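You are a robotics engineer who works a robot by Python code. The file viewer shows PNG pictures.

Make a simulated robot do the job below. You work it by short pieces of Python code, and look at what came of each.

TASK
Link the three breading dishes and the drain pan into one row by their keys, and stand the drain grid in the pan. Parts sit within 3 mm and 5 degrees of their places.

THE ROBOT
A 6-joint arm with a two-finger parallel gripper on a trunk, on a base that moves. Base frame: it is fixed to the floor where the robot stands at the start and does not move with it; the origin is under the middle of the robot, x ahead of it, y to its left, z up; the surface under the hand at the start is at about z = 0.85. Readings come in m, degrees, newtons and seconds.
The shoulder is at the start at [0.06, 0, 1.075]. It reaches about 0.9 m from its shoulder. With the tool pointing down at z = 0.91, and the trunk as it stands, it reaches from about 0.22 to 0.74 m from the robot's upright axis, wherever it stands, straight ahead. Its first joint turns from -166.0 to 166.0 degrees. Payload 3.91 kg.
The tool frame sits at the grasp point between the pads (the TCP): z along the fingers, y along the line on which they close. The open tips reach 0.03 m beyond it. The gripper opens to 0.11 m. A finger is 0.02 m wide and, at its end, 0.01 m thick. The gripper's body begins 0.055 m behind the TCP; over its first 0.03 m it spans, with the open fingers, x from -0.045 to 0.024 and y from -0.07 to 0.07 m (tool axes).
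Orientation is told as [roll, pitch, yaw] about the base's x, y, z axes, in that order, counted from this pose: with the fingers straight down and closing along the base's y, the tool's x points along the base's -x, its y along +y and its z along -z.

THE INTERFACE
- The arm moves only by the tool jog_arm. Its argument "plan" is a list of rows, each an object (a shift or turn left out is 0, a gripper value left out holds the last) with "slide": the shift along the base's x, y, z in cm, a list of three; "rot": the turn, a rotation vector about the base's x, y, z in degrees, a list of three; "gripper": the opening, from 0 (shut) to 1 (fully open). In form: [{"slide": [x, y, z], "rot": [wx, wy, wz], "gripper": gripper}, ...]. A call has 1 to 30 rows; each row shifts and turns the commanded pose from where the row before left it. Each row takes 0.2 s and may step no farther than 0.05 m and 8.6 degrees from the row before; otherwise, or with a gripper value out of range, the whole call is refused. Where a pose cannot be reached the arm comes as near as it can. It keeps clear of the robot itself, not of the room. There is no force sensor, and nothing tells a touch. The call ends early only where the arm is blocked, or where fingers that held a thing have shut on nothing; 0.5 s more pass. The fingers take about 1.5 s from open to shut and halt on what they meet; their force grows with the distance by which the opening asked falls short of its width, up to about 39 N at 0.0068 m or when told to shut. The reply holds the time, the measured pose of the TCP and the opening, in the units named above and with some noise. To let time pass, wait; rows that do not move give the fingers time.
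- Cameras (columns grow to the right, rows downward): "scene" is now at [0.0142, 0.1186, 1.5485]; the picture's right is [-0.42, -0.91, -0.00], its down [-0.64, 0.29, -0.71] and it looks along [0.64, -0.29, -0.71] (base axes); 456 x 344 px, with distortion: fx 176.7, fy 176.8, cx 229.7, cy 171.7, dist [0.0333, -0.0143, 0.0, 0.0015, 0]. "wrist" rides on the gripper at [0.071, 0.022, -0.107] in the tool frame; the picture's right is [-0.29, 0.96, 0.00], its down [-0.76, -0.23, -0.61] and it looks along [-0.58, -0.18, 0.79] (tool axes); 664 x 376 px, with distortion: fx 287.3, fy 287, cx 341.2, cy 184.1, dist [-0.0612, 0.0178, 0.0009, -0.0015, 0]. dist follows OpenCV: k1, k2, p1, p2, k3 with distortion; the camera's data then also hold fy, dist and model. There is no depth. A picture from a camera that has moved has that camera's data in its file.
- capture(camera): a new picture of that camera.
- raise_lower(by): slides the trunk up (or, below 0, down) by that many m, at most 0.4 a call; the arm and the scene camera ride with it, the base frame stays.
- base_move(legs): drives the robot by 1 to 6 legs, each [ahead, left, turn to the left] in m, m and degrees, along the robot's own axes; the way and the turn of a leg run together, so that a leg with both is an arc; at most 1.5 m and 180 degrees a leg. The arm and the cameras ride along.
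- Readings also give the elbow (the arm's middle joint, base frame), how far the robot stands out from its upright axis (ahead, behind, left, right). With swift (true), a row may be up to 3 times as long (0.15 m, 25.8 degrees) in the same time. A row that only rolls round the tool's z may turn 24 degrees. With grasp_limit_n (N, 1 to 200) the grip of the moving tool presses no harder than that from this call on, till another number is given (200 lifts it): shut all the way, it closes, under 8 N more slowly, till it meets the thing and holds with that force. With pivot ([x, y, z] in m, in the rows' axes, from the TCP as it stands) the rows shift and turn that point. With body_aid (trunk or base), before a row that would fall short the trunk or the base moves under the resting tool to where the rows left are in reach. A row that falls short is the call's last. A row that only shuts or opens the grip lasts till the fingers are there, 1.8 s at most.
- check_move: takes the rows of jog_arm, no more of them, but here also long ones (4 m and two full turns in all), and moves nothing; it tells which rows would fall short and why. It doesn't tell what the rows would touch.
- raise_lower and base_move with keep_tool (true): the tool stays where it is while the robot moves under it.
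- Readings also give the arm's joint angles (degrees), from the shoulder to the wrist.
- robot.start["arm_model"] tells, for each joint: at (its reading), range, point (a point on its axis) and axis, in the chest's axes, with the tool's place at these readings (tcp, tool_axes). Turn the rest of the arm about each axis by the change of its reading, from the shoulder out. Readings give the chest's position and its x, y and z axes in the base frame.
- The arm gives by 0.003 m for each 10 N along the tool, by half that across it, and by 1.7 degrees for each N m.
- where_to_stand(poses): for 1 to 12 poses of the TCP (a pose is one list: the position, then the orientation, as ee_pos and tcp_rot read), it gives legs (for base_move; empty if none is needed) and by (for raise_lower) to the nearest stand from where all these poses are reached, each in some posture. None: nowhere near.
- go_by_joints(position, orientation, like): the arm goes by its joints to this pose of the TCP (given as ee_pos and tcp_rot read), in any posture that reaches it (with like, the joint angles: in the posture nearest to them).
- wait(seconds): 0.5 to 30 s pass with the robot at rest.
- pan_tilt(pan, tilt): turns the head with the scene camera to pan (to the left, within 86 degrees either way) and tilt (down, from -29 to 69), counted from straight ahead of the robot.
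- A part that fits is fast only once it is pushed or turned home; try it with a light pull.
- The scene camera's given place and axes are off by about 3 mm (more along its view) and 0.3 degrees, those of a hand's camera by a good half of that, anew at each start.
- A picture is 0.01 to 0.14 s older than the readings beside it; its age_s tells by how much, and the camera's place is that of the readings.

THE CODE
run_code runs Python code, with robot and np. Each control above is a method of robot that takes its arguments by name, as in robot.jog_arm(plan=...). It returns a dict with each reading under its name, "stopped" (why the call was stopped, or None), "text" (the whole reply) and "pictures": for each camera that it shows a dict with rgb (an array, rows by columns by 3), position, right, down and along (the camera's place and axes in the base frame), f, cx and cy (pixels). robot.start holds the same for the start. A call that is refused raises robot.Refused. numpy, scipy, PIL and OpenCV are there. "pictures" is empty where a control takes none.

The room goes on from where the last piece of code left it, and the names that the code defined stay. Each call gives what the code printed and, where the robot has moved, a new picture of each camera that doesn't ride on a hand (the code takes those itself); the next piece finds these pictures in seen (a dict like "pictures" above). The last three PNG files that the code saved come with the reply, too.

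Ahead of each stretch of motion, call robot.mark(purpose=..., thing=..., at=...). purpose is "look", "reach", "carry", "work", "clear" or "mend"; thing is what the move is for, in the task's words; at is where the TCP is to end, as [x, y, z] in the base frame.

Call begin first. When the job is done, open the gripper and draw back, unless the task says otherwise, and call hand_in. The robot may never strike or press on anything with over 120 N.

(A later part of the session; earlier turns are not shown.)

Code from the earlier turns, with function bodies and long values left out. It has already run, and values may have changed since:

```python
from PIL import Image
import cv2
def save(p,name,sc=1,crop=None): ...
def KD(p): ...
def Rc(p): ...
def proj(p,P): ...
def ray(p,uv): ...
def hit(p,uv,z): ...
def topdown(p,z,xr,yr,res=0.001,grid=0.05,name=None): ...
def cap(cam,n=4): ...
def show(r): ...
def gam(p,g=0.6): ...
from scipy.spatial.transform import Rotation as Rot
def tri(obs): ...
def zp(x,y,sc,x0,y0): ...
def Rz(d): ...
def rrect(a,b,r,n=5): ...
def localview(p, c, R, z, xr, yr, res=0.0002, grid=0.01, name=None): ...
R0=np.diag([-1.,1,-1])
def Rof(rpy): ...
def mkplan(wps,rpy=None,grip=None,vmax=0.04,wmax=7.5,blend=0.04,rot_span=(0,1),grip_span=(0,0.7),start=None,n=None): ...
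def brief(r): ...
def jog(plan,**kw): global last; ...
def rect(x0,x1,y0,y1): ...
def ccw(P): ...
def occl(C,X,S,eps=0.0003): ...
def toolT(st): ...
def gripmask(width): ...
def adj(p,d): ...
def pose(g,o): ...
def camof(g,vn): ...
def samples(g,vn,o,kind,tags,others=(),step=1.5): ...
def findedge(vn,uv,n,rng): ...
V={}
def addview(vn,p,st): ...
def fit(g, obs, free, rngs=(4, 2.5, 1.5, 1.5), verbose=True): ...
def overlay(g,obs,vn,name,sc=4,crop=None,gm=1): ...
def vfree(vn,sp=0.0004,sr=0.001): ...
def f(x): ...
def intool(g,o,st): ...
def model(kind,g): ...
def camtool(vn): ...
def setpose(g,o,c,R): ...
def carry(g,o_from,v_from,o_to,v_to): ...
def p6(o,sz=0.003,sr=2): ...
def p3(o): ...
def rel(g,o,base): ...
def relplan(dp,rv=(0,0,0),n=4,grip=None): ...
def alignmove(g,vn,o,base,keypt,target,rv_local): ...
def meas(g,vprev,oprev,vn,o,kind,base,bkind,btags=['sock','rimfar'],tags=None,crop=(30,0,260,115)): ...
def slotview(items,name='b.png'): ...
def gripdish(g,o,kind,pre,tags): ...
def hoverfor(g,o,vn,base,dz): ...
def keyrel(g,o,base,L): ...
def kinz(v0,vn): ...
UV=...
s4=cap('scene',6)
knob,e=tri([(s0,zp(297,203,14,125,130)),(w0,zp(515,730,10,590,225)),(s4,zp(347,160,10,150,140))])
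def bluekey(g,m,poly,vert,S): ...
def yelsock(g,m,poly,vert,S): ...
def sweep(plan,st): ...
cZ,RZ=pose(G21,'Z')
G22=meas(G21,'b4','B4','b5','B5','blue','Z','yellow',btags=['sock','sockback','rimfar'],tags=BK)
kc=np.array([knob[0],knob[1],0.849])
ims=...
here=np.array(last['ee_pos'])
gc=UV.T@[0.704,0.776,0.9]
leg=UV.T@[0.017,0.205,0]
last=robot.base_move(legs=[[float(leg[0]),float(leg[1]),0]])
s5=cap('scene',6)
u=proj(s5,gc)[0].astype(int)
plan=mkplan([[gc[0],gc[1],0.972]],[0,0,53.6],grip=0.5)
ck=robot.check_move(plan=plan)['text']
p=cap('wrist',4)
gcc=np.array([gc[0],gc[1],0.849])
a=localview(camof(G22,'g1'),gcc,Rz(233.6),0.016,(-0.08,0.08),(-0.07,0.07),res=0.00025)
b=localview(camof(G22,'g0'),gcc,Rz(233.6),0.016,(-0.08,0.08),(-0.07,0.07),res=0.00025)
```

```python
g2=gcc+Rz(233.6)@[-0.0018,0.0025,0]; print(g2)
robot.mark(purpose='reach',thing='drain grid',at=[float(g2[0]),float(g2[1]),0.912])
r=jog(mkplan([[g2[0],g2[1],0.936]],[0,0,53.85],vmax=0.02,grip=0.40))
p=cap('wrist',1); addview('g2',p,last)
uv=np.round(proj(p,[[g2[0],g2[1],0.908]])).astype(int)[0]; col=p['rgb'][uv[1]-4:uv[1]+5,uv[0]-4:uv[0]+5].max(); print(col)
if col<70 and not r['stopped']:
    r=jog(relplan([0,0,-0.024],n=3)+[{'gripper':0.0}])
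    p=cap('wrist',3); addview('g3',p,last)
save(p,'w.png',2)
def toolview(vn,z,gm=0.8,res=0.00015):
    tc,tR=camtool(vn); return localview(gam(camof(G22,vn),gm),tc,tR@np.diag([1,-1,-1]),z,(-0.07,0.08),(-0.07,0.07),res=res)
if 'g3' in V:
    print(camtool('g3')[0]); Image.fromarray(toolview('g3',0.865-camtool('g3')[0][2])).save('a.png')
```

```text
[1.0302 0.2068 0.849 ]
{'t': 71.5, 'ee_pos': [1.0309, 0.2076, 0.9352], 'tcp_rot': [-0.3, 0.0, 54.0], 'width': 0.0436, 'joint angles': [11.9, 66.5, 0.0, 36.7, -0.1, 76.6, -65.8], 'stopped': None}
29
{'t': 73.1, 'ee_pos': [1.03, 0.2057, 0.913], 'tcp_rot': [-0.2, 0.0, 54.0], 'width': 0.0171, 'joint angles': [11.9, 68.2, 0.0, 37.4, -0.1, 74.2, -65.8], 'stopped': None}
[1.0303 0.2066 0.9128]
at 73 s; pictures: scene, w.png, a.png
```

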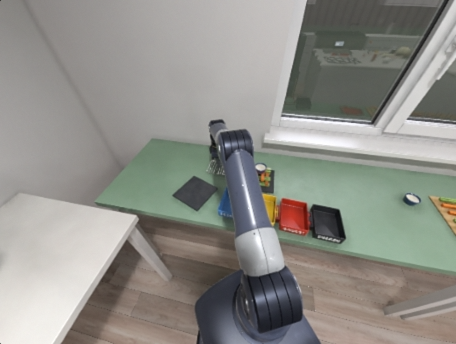

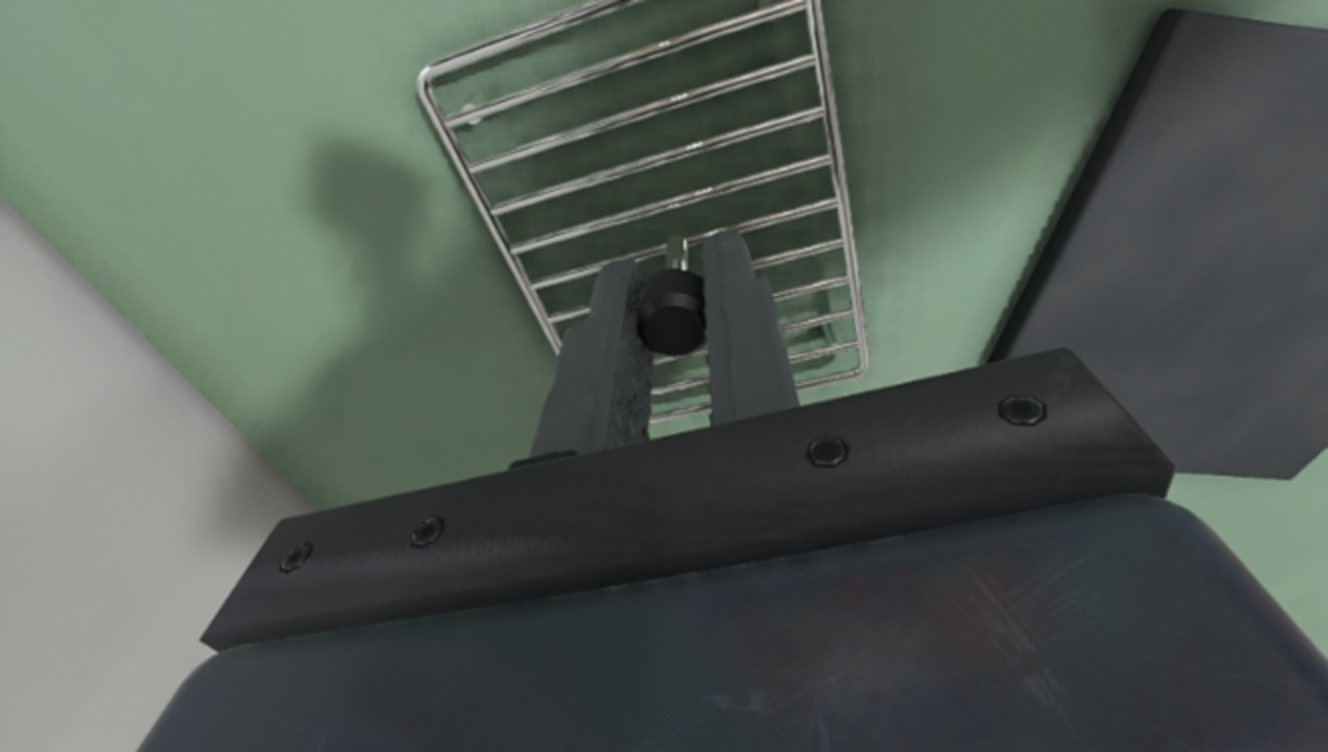

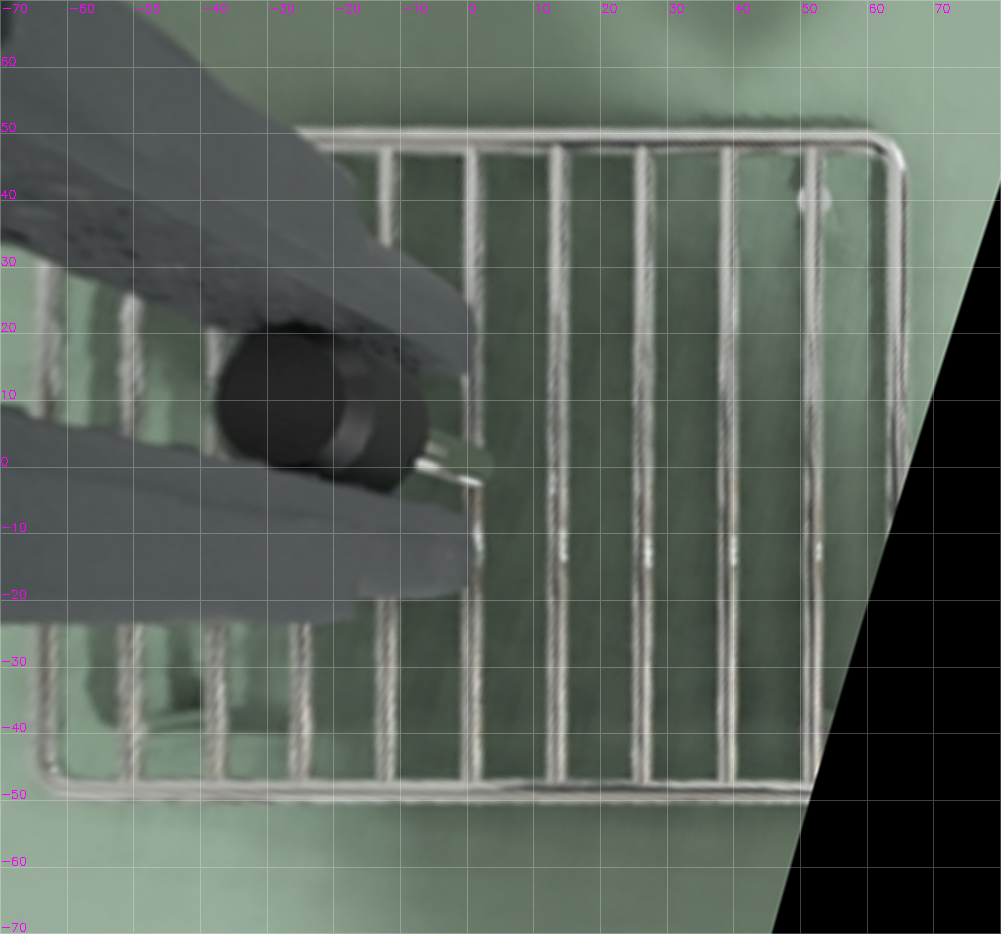

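```python
here=np.array(last['ee_pos']); tg=np.array([0.531,-0.0615,0.962])
wps=[[here[0],here[1],1.01],UV.T@[0.46,0.69,1.02],[tg[0],tg[1],1.01],tg]
plan=mkplan(wps,[0,0,-39.4],blend=0.09,rot_span=(0.12,0.92))
ck=robot.check_move(plan=plan)['text']; print(len(plan),ck); assert 'every row' in ck
robot.mark(purpose='carry',thing='drain grid',at=[0.531,-0.0615,0.916])
r=jog(plan)
p=cap('wrist',4); addview('g4',p,last); save(gam(p,0.8),'w.png',2)
tz=camtool('g4')[0][2]; print(camtool('g4')[0])
Image.fromarray(toolview('g4',-0.0473)).save('a.png')
tc,tR=camtool('g4')
localview(gam(camof(G22,'g4'),0.6),np.array([tc[0],tc[1],G22['zt']]),Rz(140.6),G22['H'],(-0.08,0.08),(-0.07,0.07),res=0.00015,name='b.png');
```

```text
22 every row is in reach
{'t': 78.5, 'ee_pos': [0.531, -0.0596, 0.963], 'tcp_rot': [0.0, 0.0, -39.6], 'width': 0.0171, 'joint angles': [71.8, 32.8, 0.0, 95.0, -0.2, 52.1, -32.0], 'stopped': None}
[ 0.531  -0.0596  0.9621]
at 79 s; pictures: scene, w.png, a.png, b.png
```

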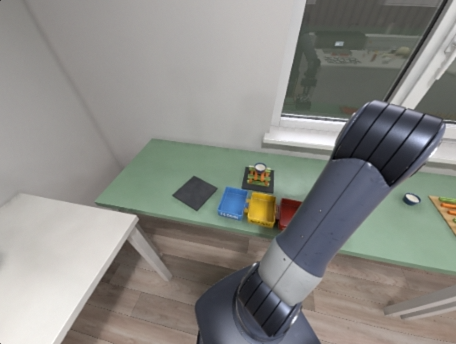

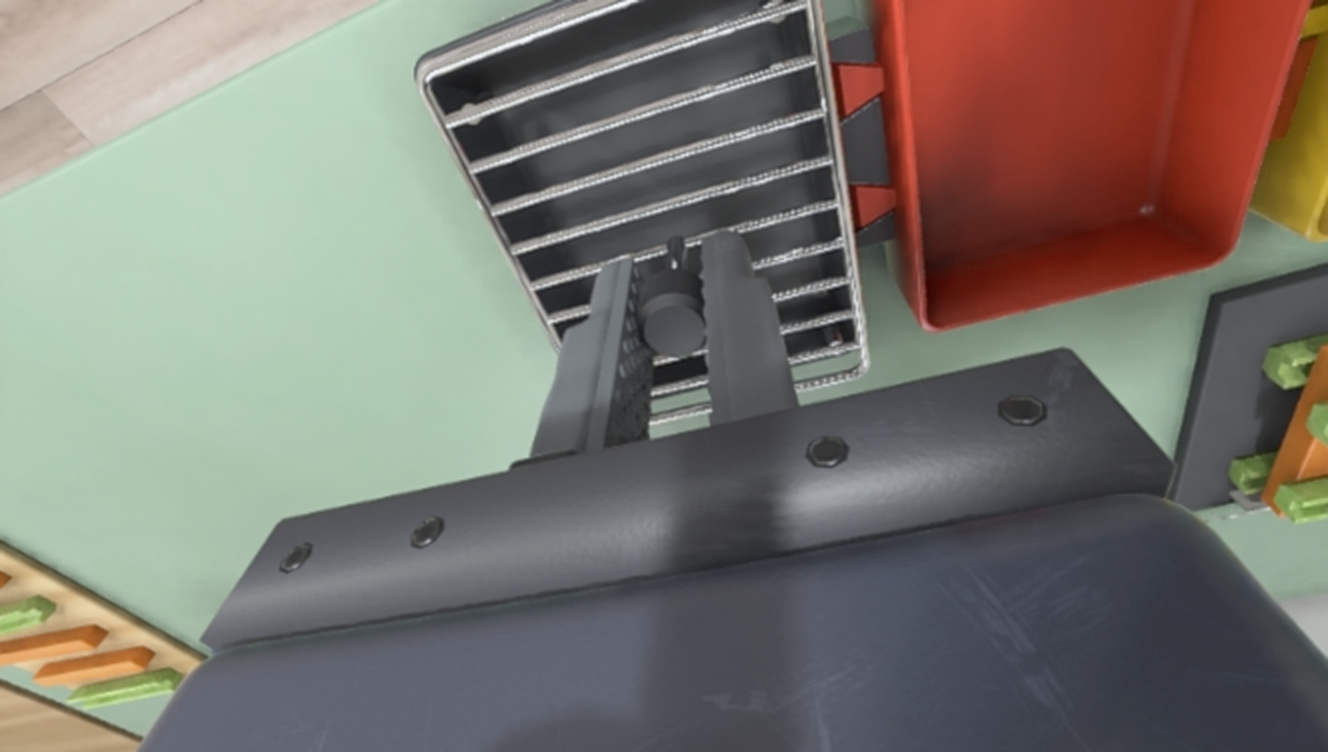

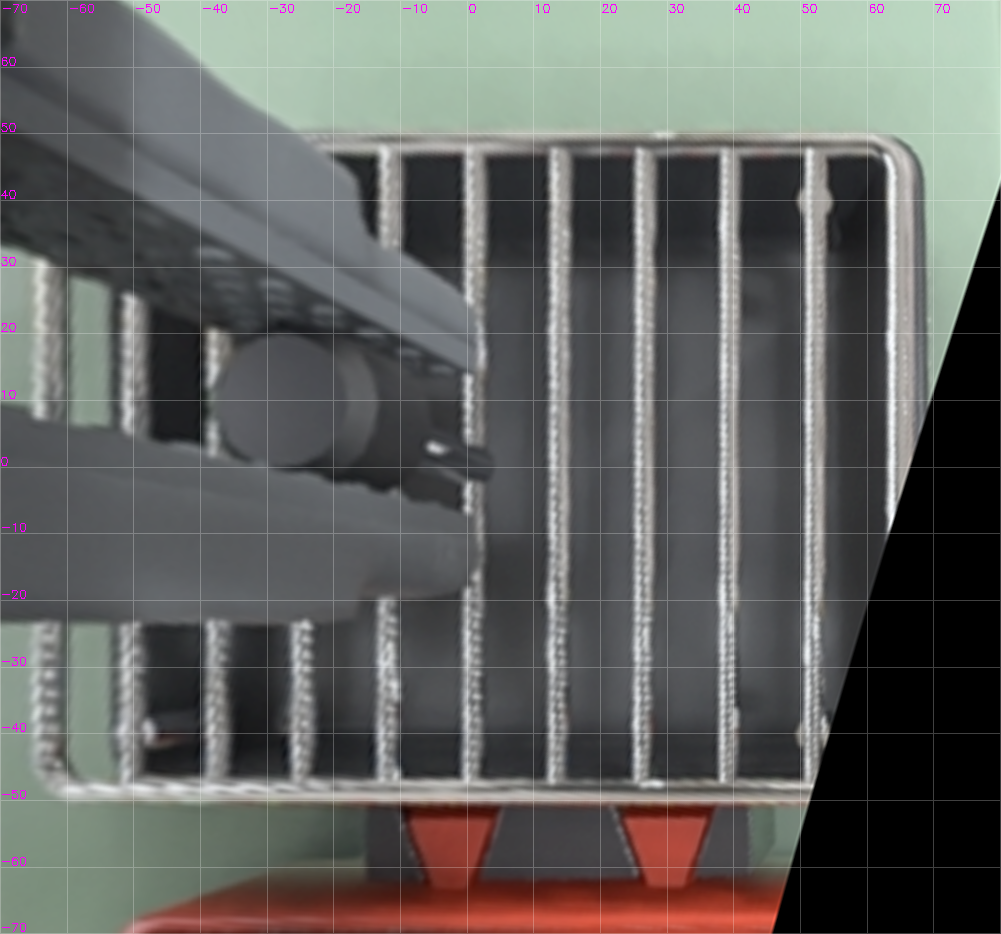

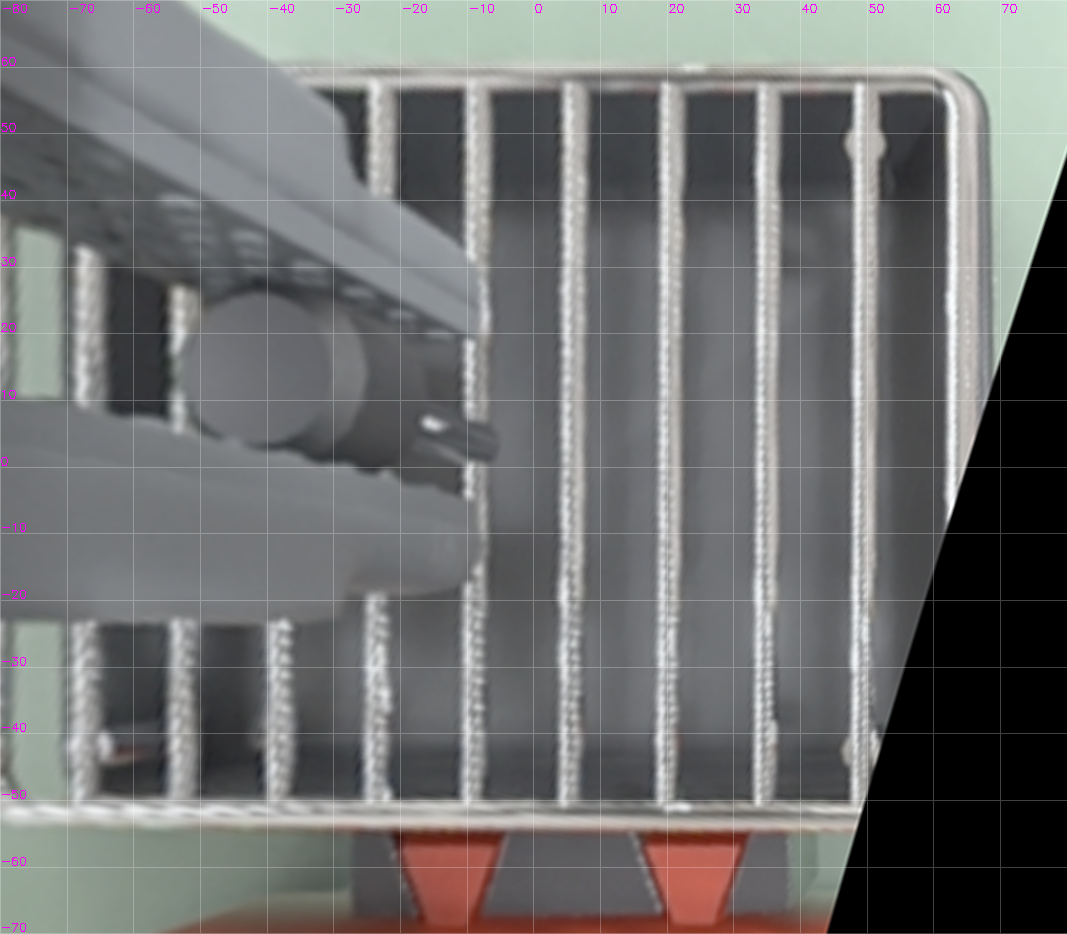

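```python
tc,tR=camtool('g4')
c=np.array([tc[0],tc[1],0])+Rz(140.6)@[-0.0008,0.0033,0]
G24=dict(G22); G24.update(Px=c[0],Py=c[1],Pa=231.0,Pz=0)
c2=c+Rz(231)@[-0.1315,0,0]; G24.update(Qx=c2[0],Qy=c2[1],Qa=230.7,Qz=0)
m=V['g4']['mask']; P=np.array([[x,y,0.0473] for x,y in rrect(0.0668,0.0525,0.006)])+[0.0005,0,0]
cv2.fillPoly(m,[np.round(proj(camof(G24,'g4'),P@tR.T+tc)).astype(np.int32)],1)
obs=[('g4','P','black',['sock','rimnear']),('g4','Q','red',['keyt','rimfar','rimsock'])]
G24=fit(G24,obs,dict(**p3('P'),**p3('Q'),Pz=0.0005,Qz=0.0005),rngs=(3,2,1.2))
overlay(G24,obs,'g4','a.png',5,crop=(380,0,664,190),gm=0.7)
cP,RP=pose(G24,'P'); gcen=tc+tR@[0.0009,0,0.0473]
print((cP-gcen)@Rz(140.6),G24['Pa']-270,Rot.from_matrix(tR@R0).as_euler('xyz',degrees=True)); keyrel(G24,'Q','P',G24['dl'])
```

```text
Px=0.5291(0.0001) Py=-0.0631(0.0001) Pa=230.8359(0.0985) Qx=0.6123(0.0003) Qy=0.0393(0.0001) Qa=230.8942(0.1605) Pz=-0.0001(0.0004) Qz=0.0011(0.0003)
[('g4', 'P', 151, 0.23), ('g4', 'Q', 246, 0.22)]
[-0.0016  0.0039 -0.0662] -39.16405082771442 [ -0.0296   0.0044 -39.5639]
rot [0.     0.     0.0583] key [-0.0629 -0.0001  0.0012]
at 79 s; pictures: a.png
```

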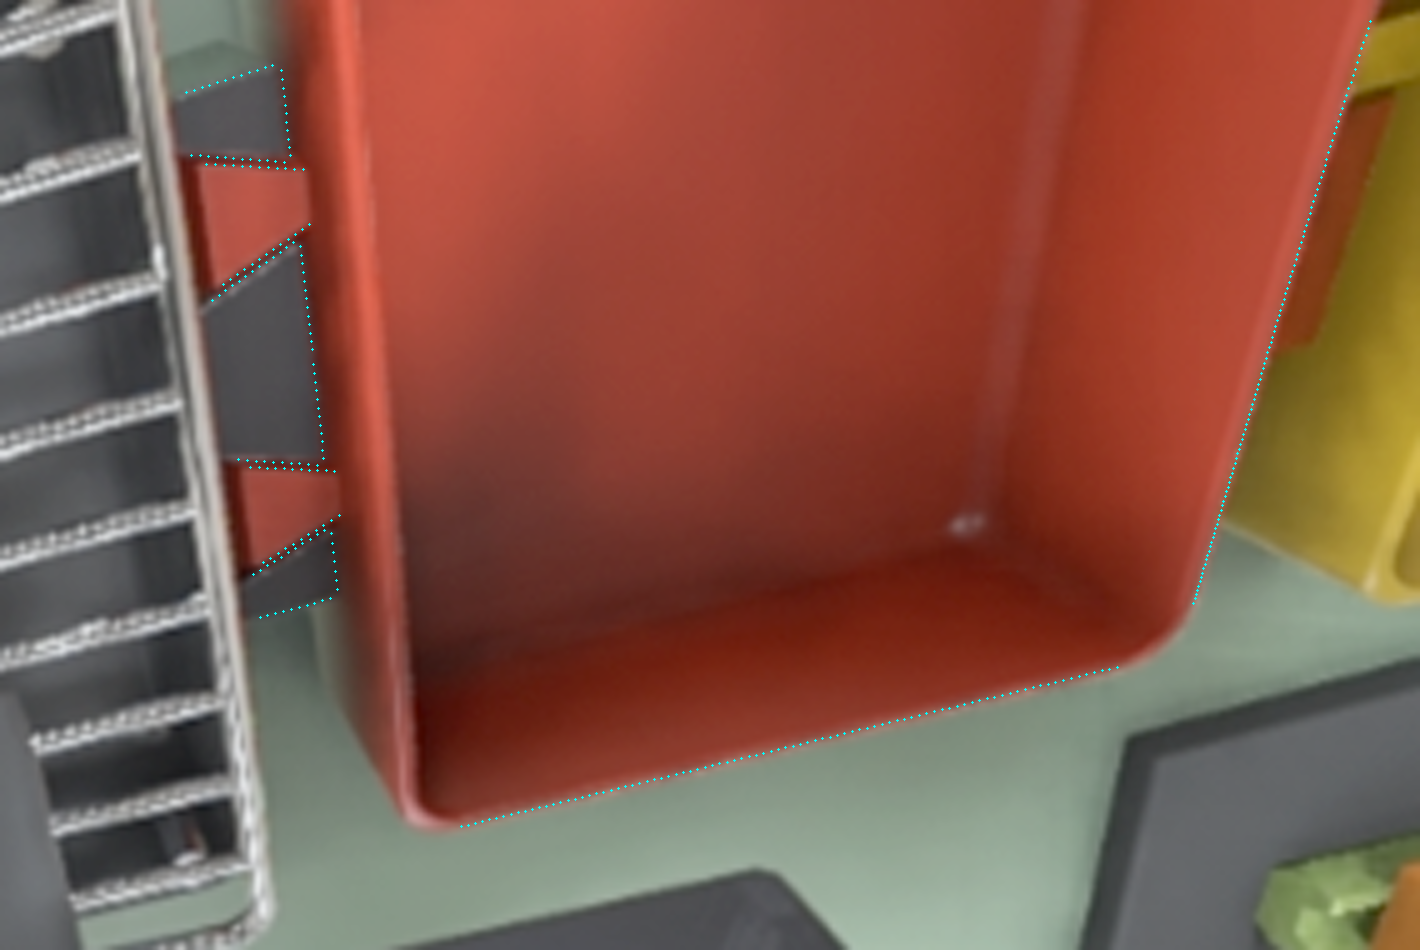

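```python
r=jog(relplan(Rz(140.6)@[-0.0016,0.0038,-0.0175],[0,0,0.45],3))
p=cap('wrist',4); addview('g5',p,last); save(gam(p,0.8),'w.png',2)
print(camtool('g5')[0]); Image.fromarray(toolview('g5',-0.0473,gm=0.7)).save('a.png')
```

```text
{'t': 79.6, 'ee_pos': [0.5309, -0.0616, 0.9445], 'tcp_rot': [0.0, 0.0, -39.1], 'width': 0.0171, 'joint angles': [72.0, 35.2, 0.0, 95.0, -0.2, 49.7, -32.7], 'stopped': None}
[ 0.5295 -0.0642  0.9447]
at 80 s; pictures: scene, w.png, a.png
```

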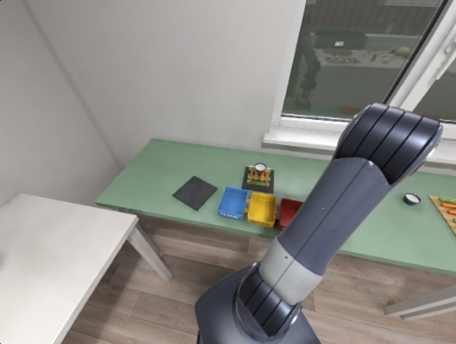

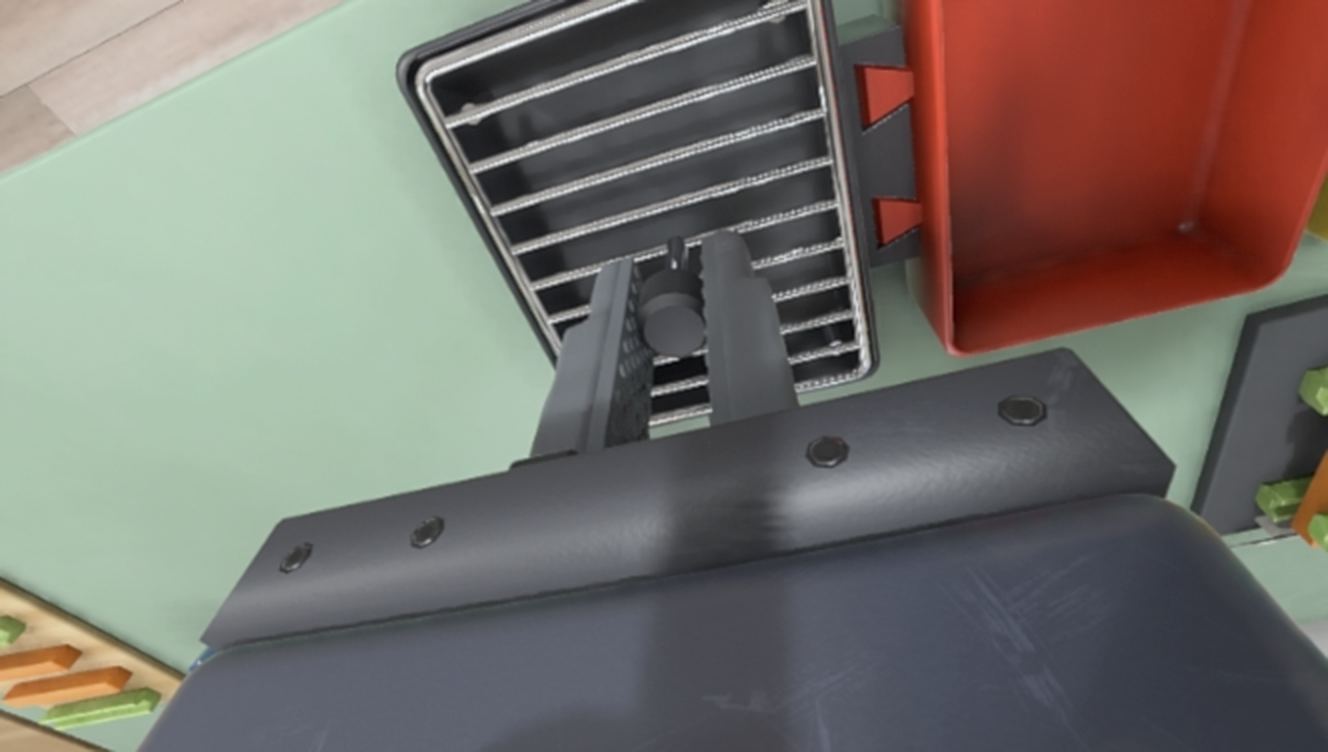

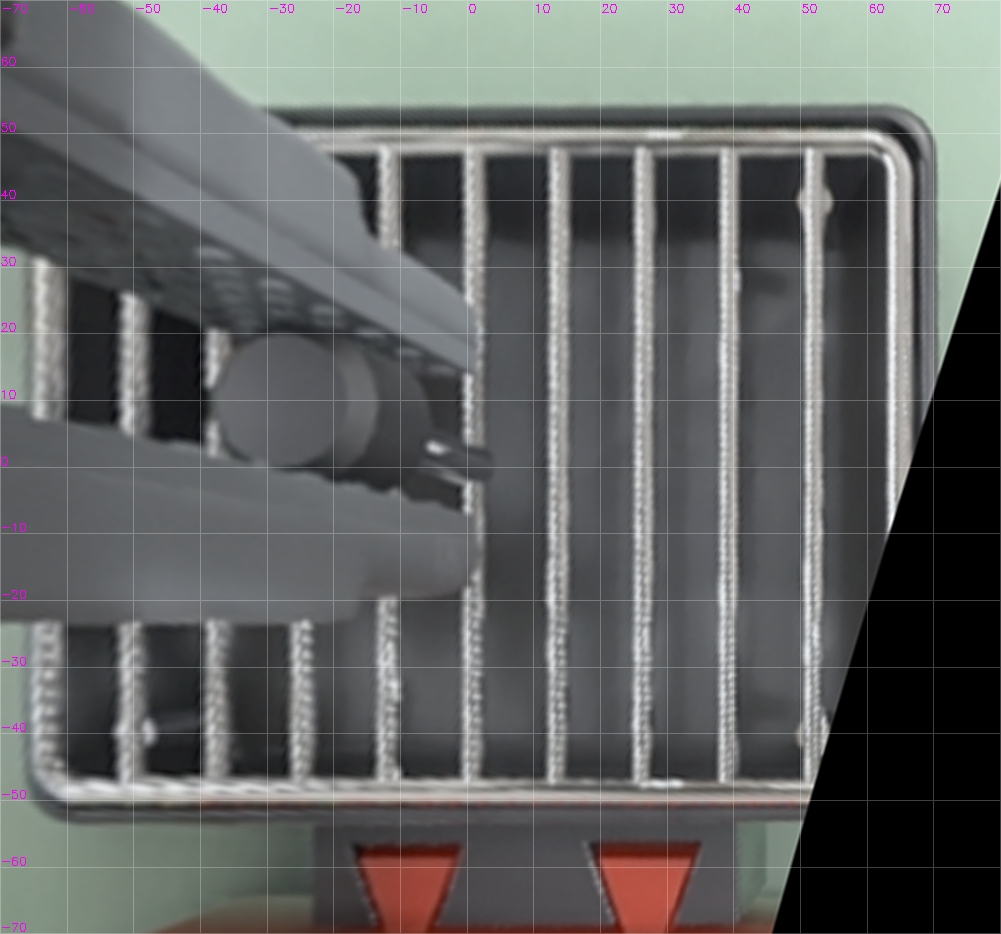

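```python
r=jog(relplan(Rz(140.9)@[0.0003,0.0007,-0.0003],n=1)+relplan([0,0,-0.008],n=3))
p=cap('wrist',3); addview('g6',p,last); save(gam(p,0.8),'w.png',2)
print(camtool('g6')[0]); Image.fromarray(toolview('g6',-0.0473,gm=0.7)).save('a.png')
```

```text
{'t': 80.6, 'ee_pos': [0.529, -0.0654, 0.9352], 'tcp_rot': [0.0, -0.1, -39.1], 'width': 0.0171, 'joint angles': [72.2, 36.3, 0.0, 95.1, -0.2, 48.5, -32.9], 'stopped': None}
[ 0.5304 -0.0659  0.9354]
at 81 s; pictures: scene, w.png, a.png
```

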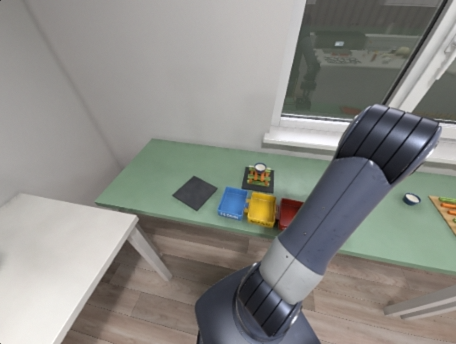

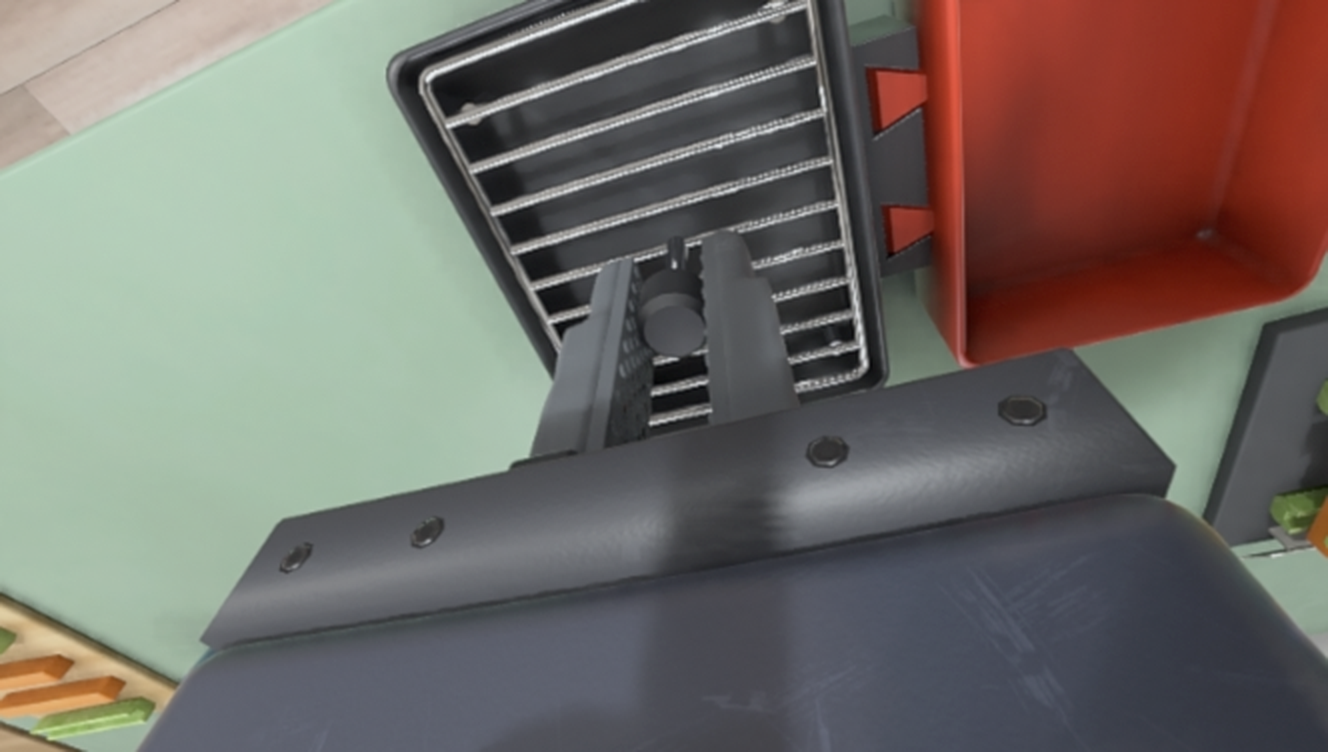

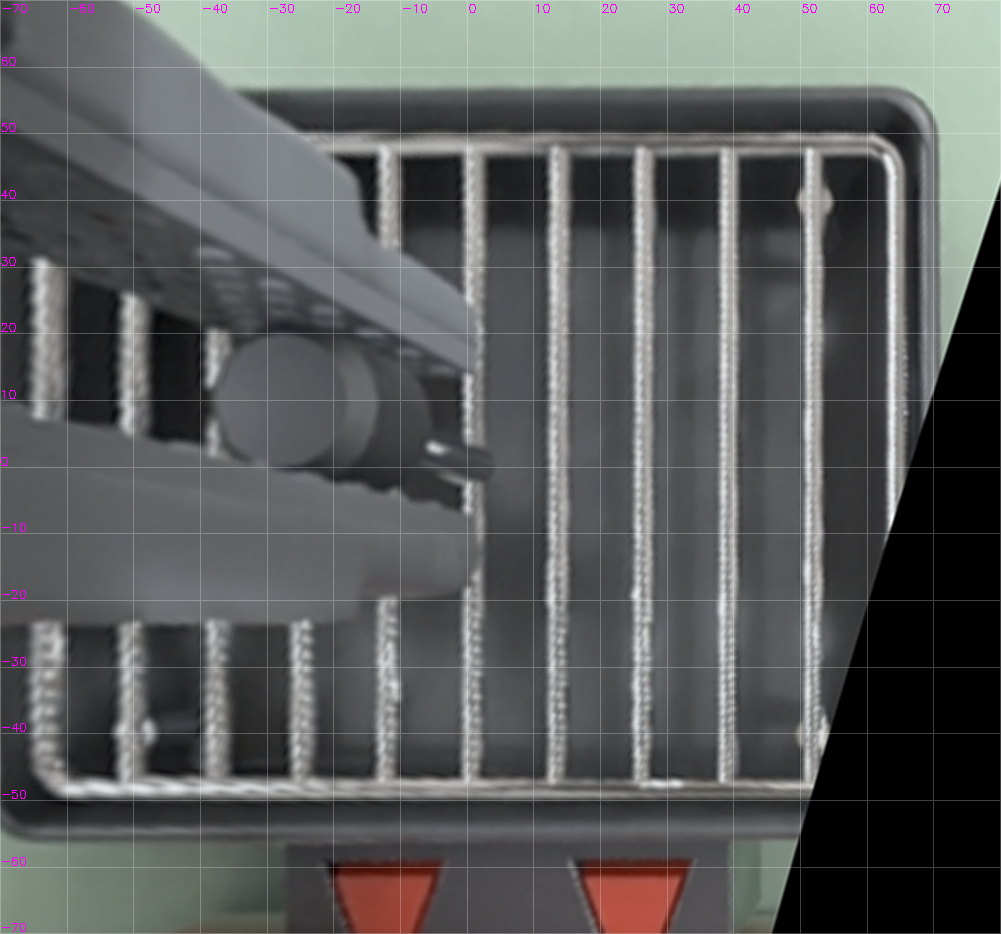

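```python
r=jog(relplan([0,0,-0.0215],n=5))
p=cap('wrist',3); addview('g7',p,last); save(gam(p,0.8),'w.png',2)
print(camtool('g7')[0]); Image.fromarray(toolview('g7',-0.0473,gm=0.7)).save('a.png')
```

```text
{'t': 81.8, 'ee_pos': [0.5288, -0.0636, 0.9176], 'tcp_rot': [0.0, 0.0, -39.1], 'width': 0.0171, 'joint angles': [72.2, 38.6, 0.0, 95.7, -0.2, 45.7, -32.9], 'stopped': None}
[ 0.528  -0.0643  0.9163]
at 82 s; pictures: scene, w.png, a.png
```

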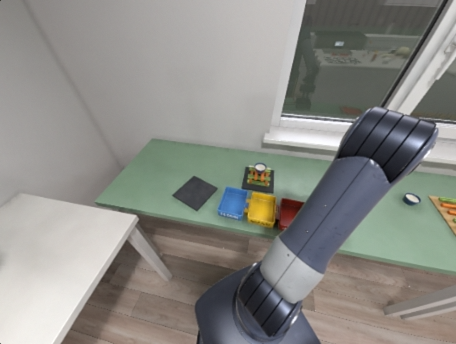

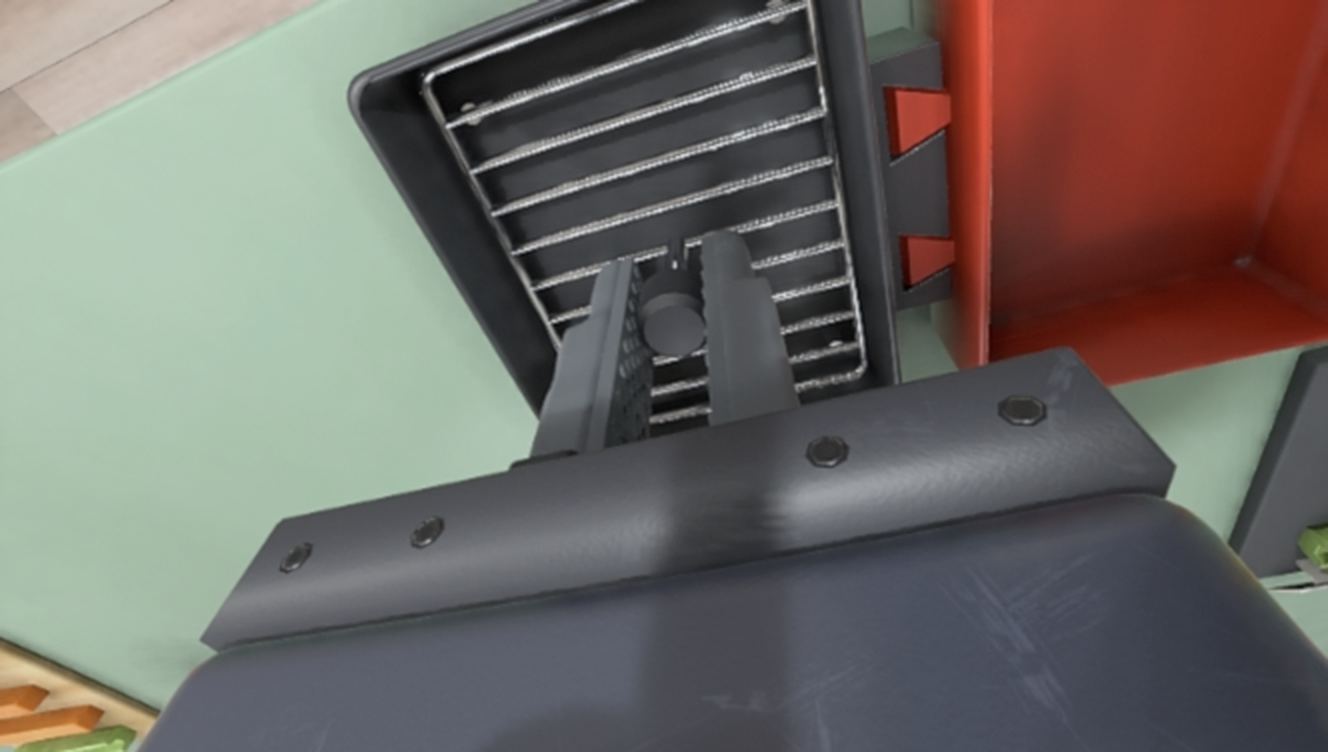

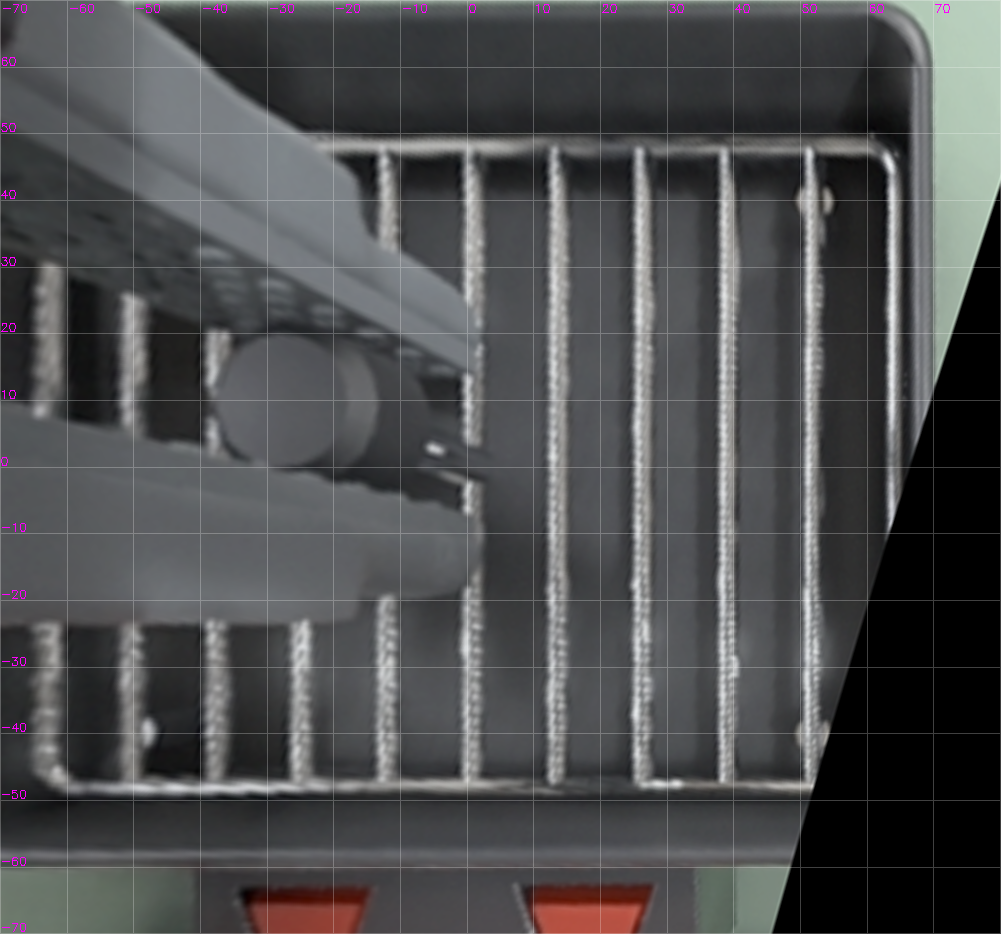

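```python
here=np.array(last['ee_pos']); end=here+UV.T@[-0.04,0.0,0.19]
robot.mark(purpose='clear',thing='drain grid',at=list(map(float,end)))
r=jog([{'gripper':0.42}]+mkplan([here+[0,0,0.09],end],grip=1.0,grip_span=(0.35,1.0)))
p=cap('wrist',6); addview('f',p,last); save(gam(p,0.8),'w.png',2)
localview(gam(camof(G24,'f'),0.75),np.array([G24['Px'],G24['Py'],G24['zt']]),Rz(230.6),G24['H'],(-0.48,0.09),(-0.1,0.2),res=0.00042,grid=0.05,name='a.png')
sf=cap('scene',6); save(sf,'s.png',4,(150,140,456,280))
```

```text
{'t': 85.0, 'ee_pos': [0.4963, -0.0397, 1.104], 'tcp_rot': [0.0, -0.1, -39.1], 'width': 0.11, 'joint angles': [75.6, 16.8, 0.0, 89.5, -0.1, 73.6, -36.4], 'stopped': None}
at 85 s; pictures: scene, w.png, a.png, s.png
```

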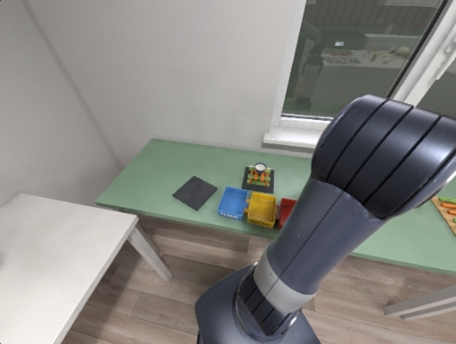

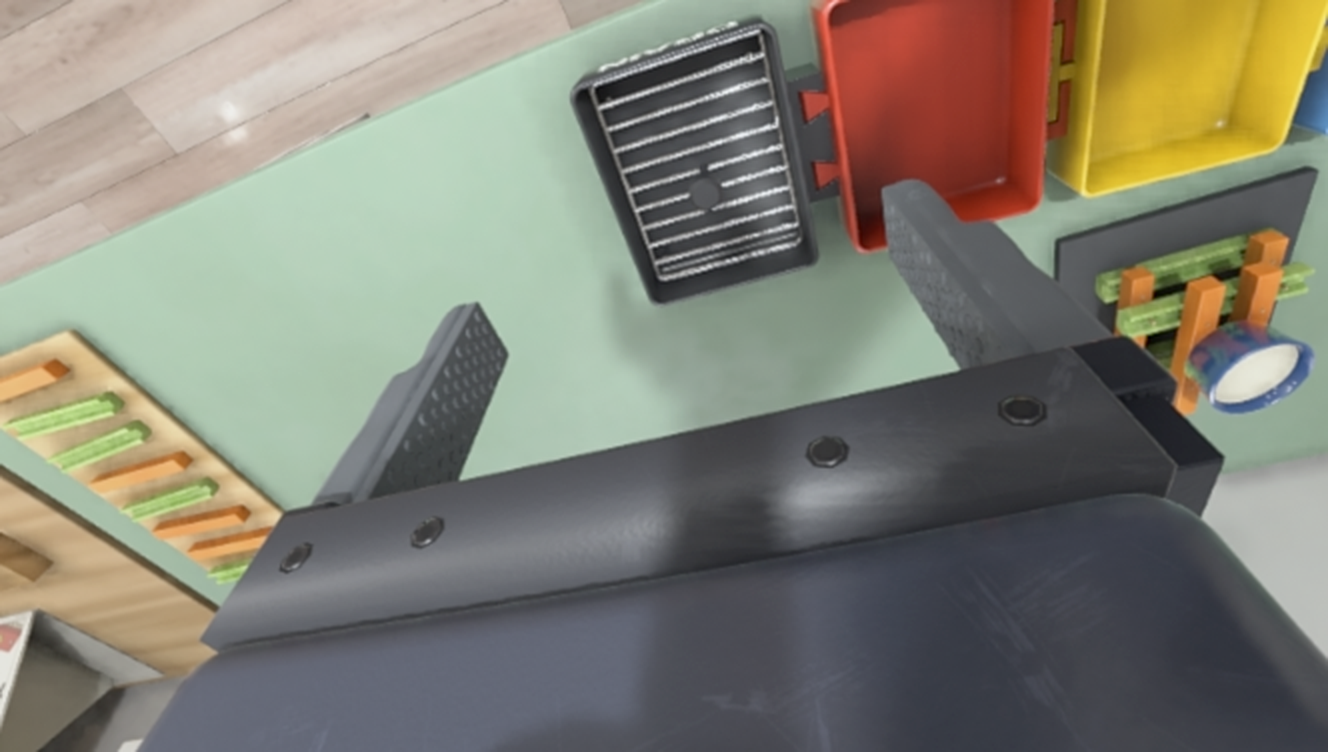

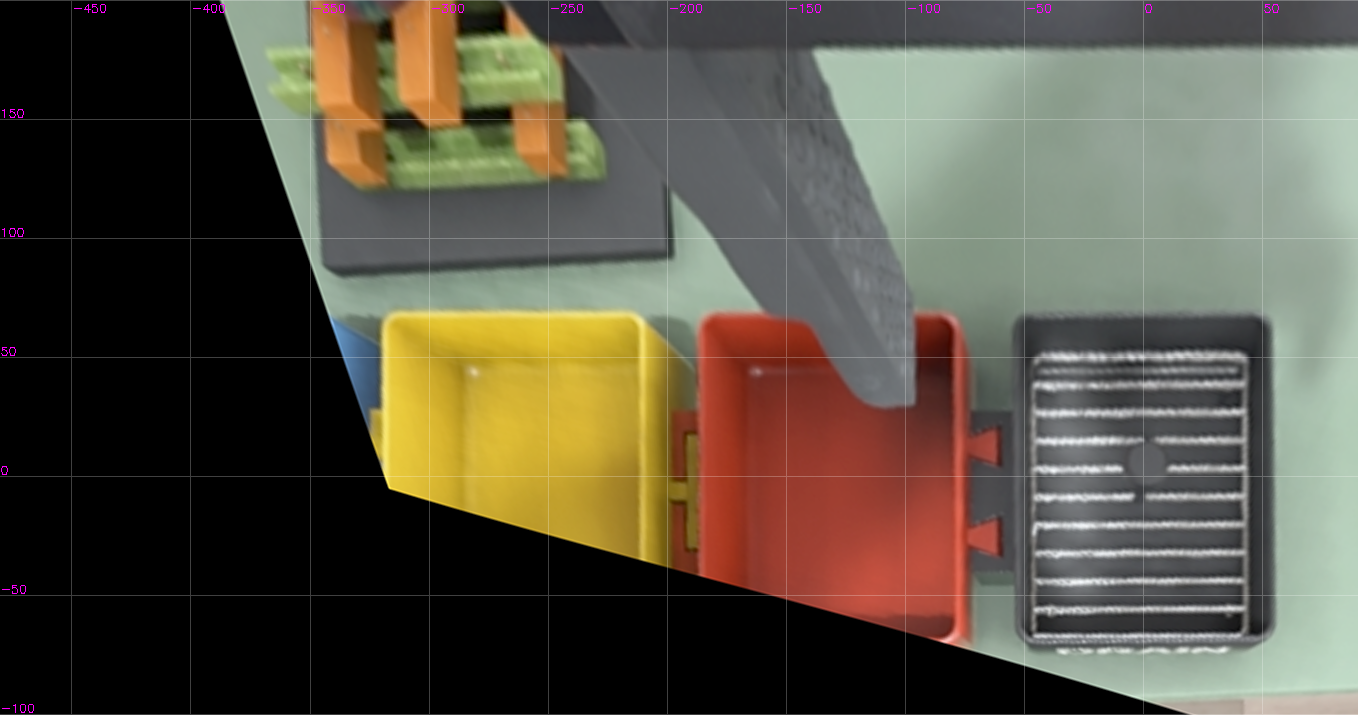

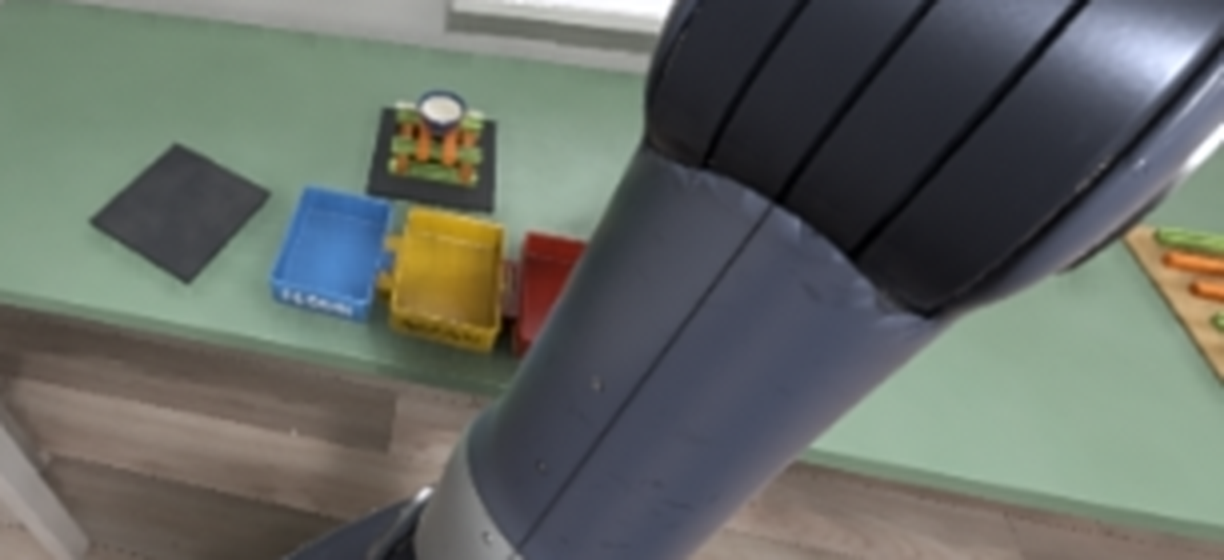

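Request:
hand_in()

```text
Handed in.
```

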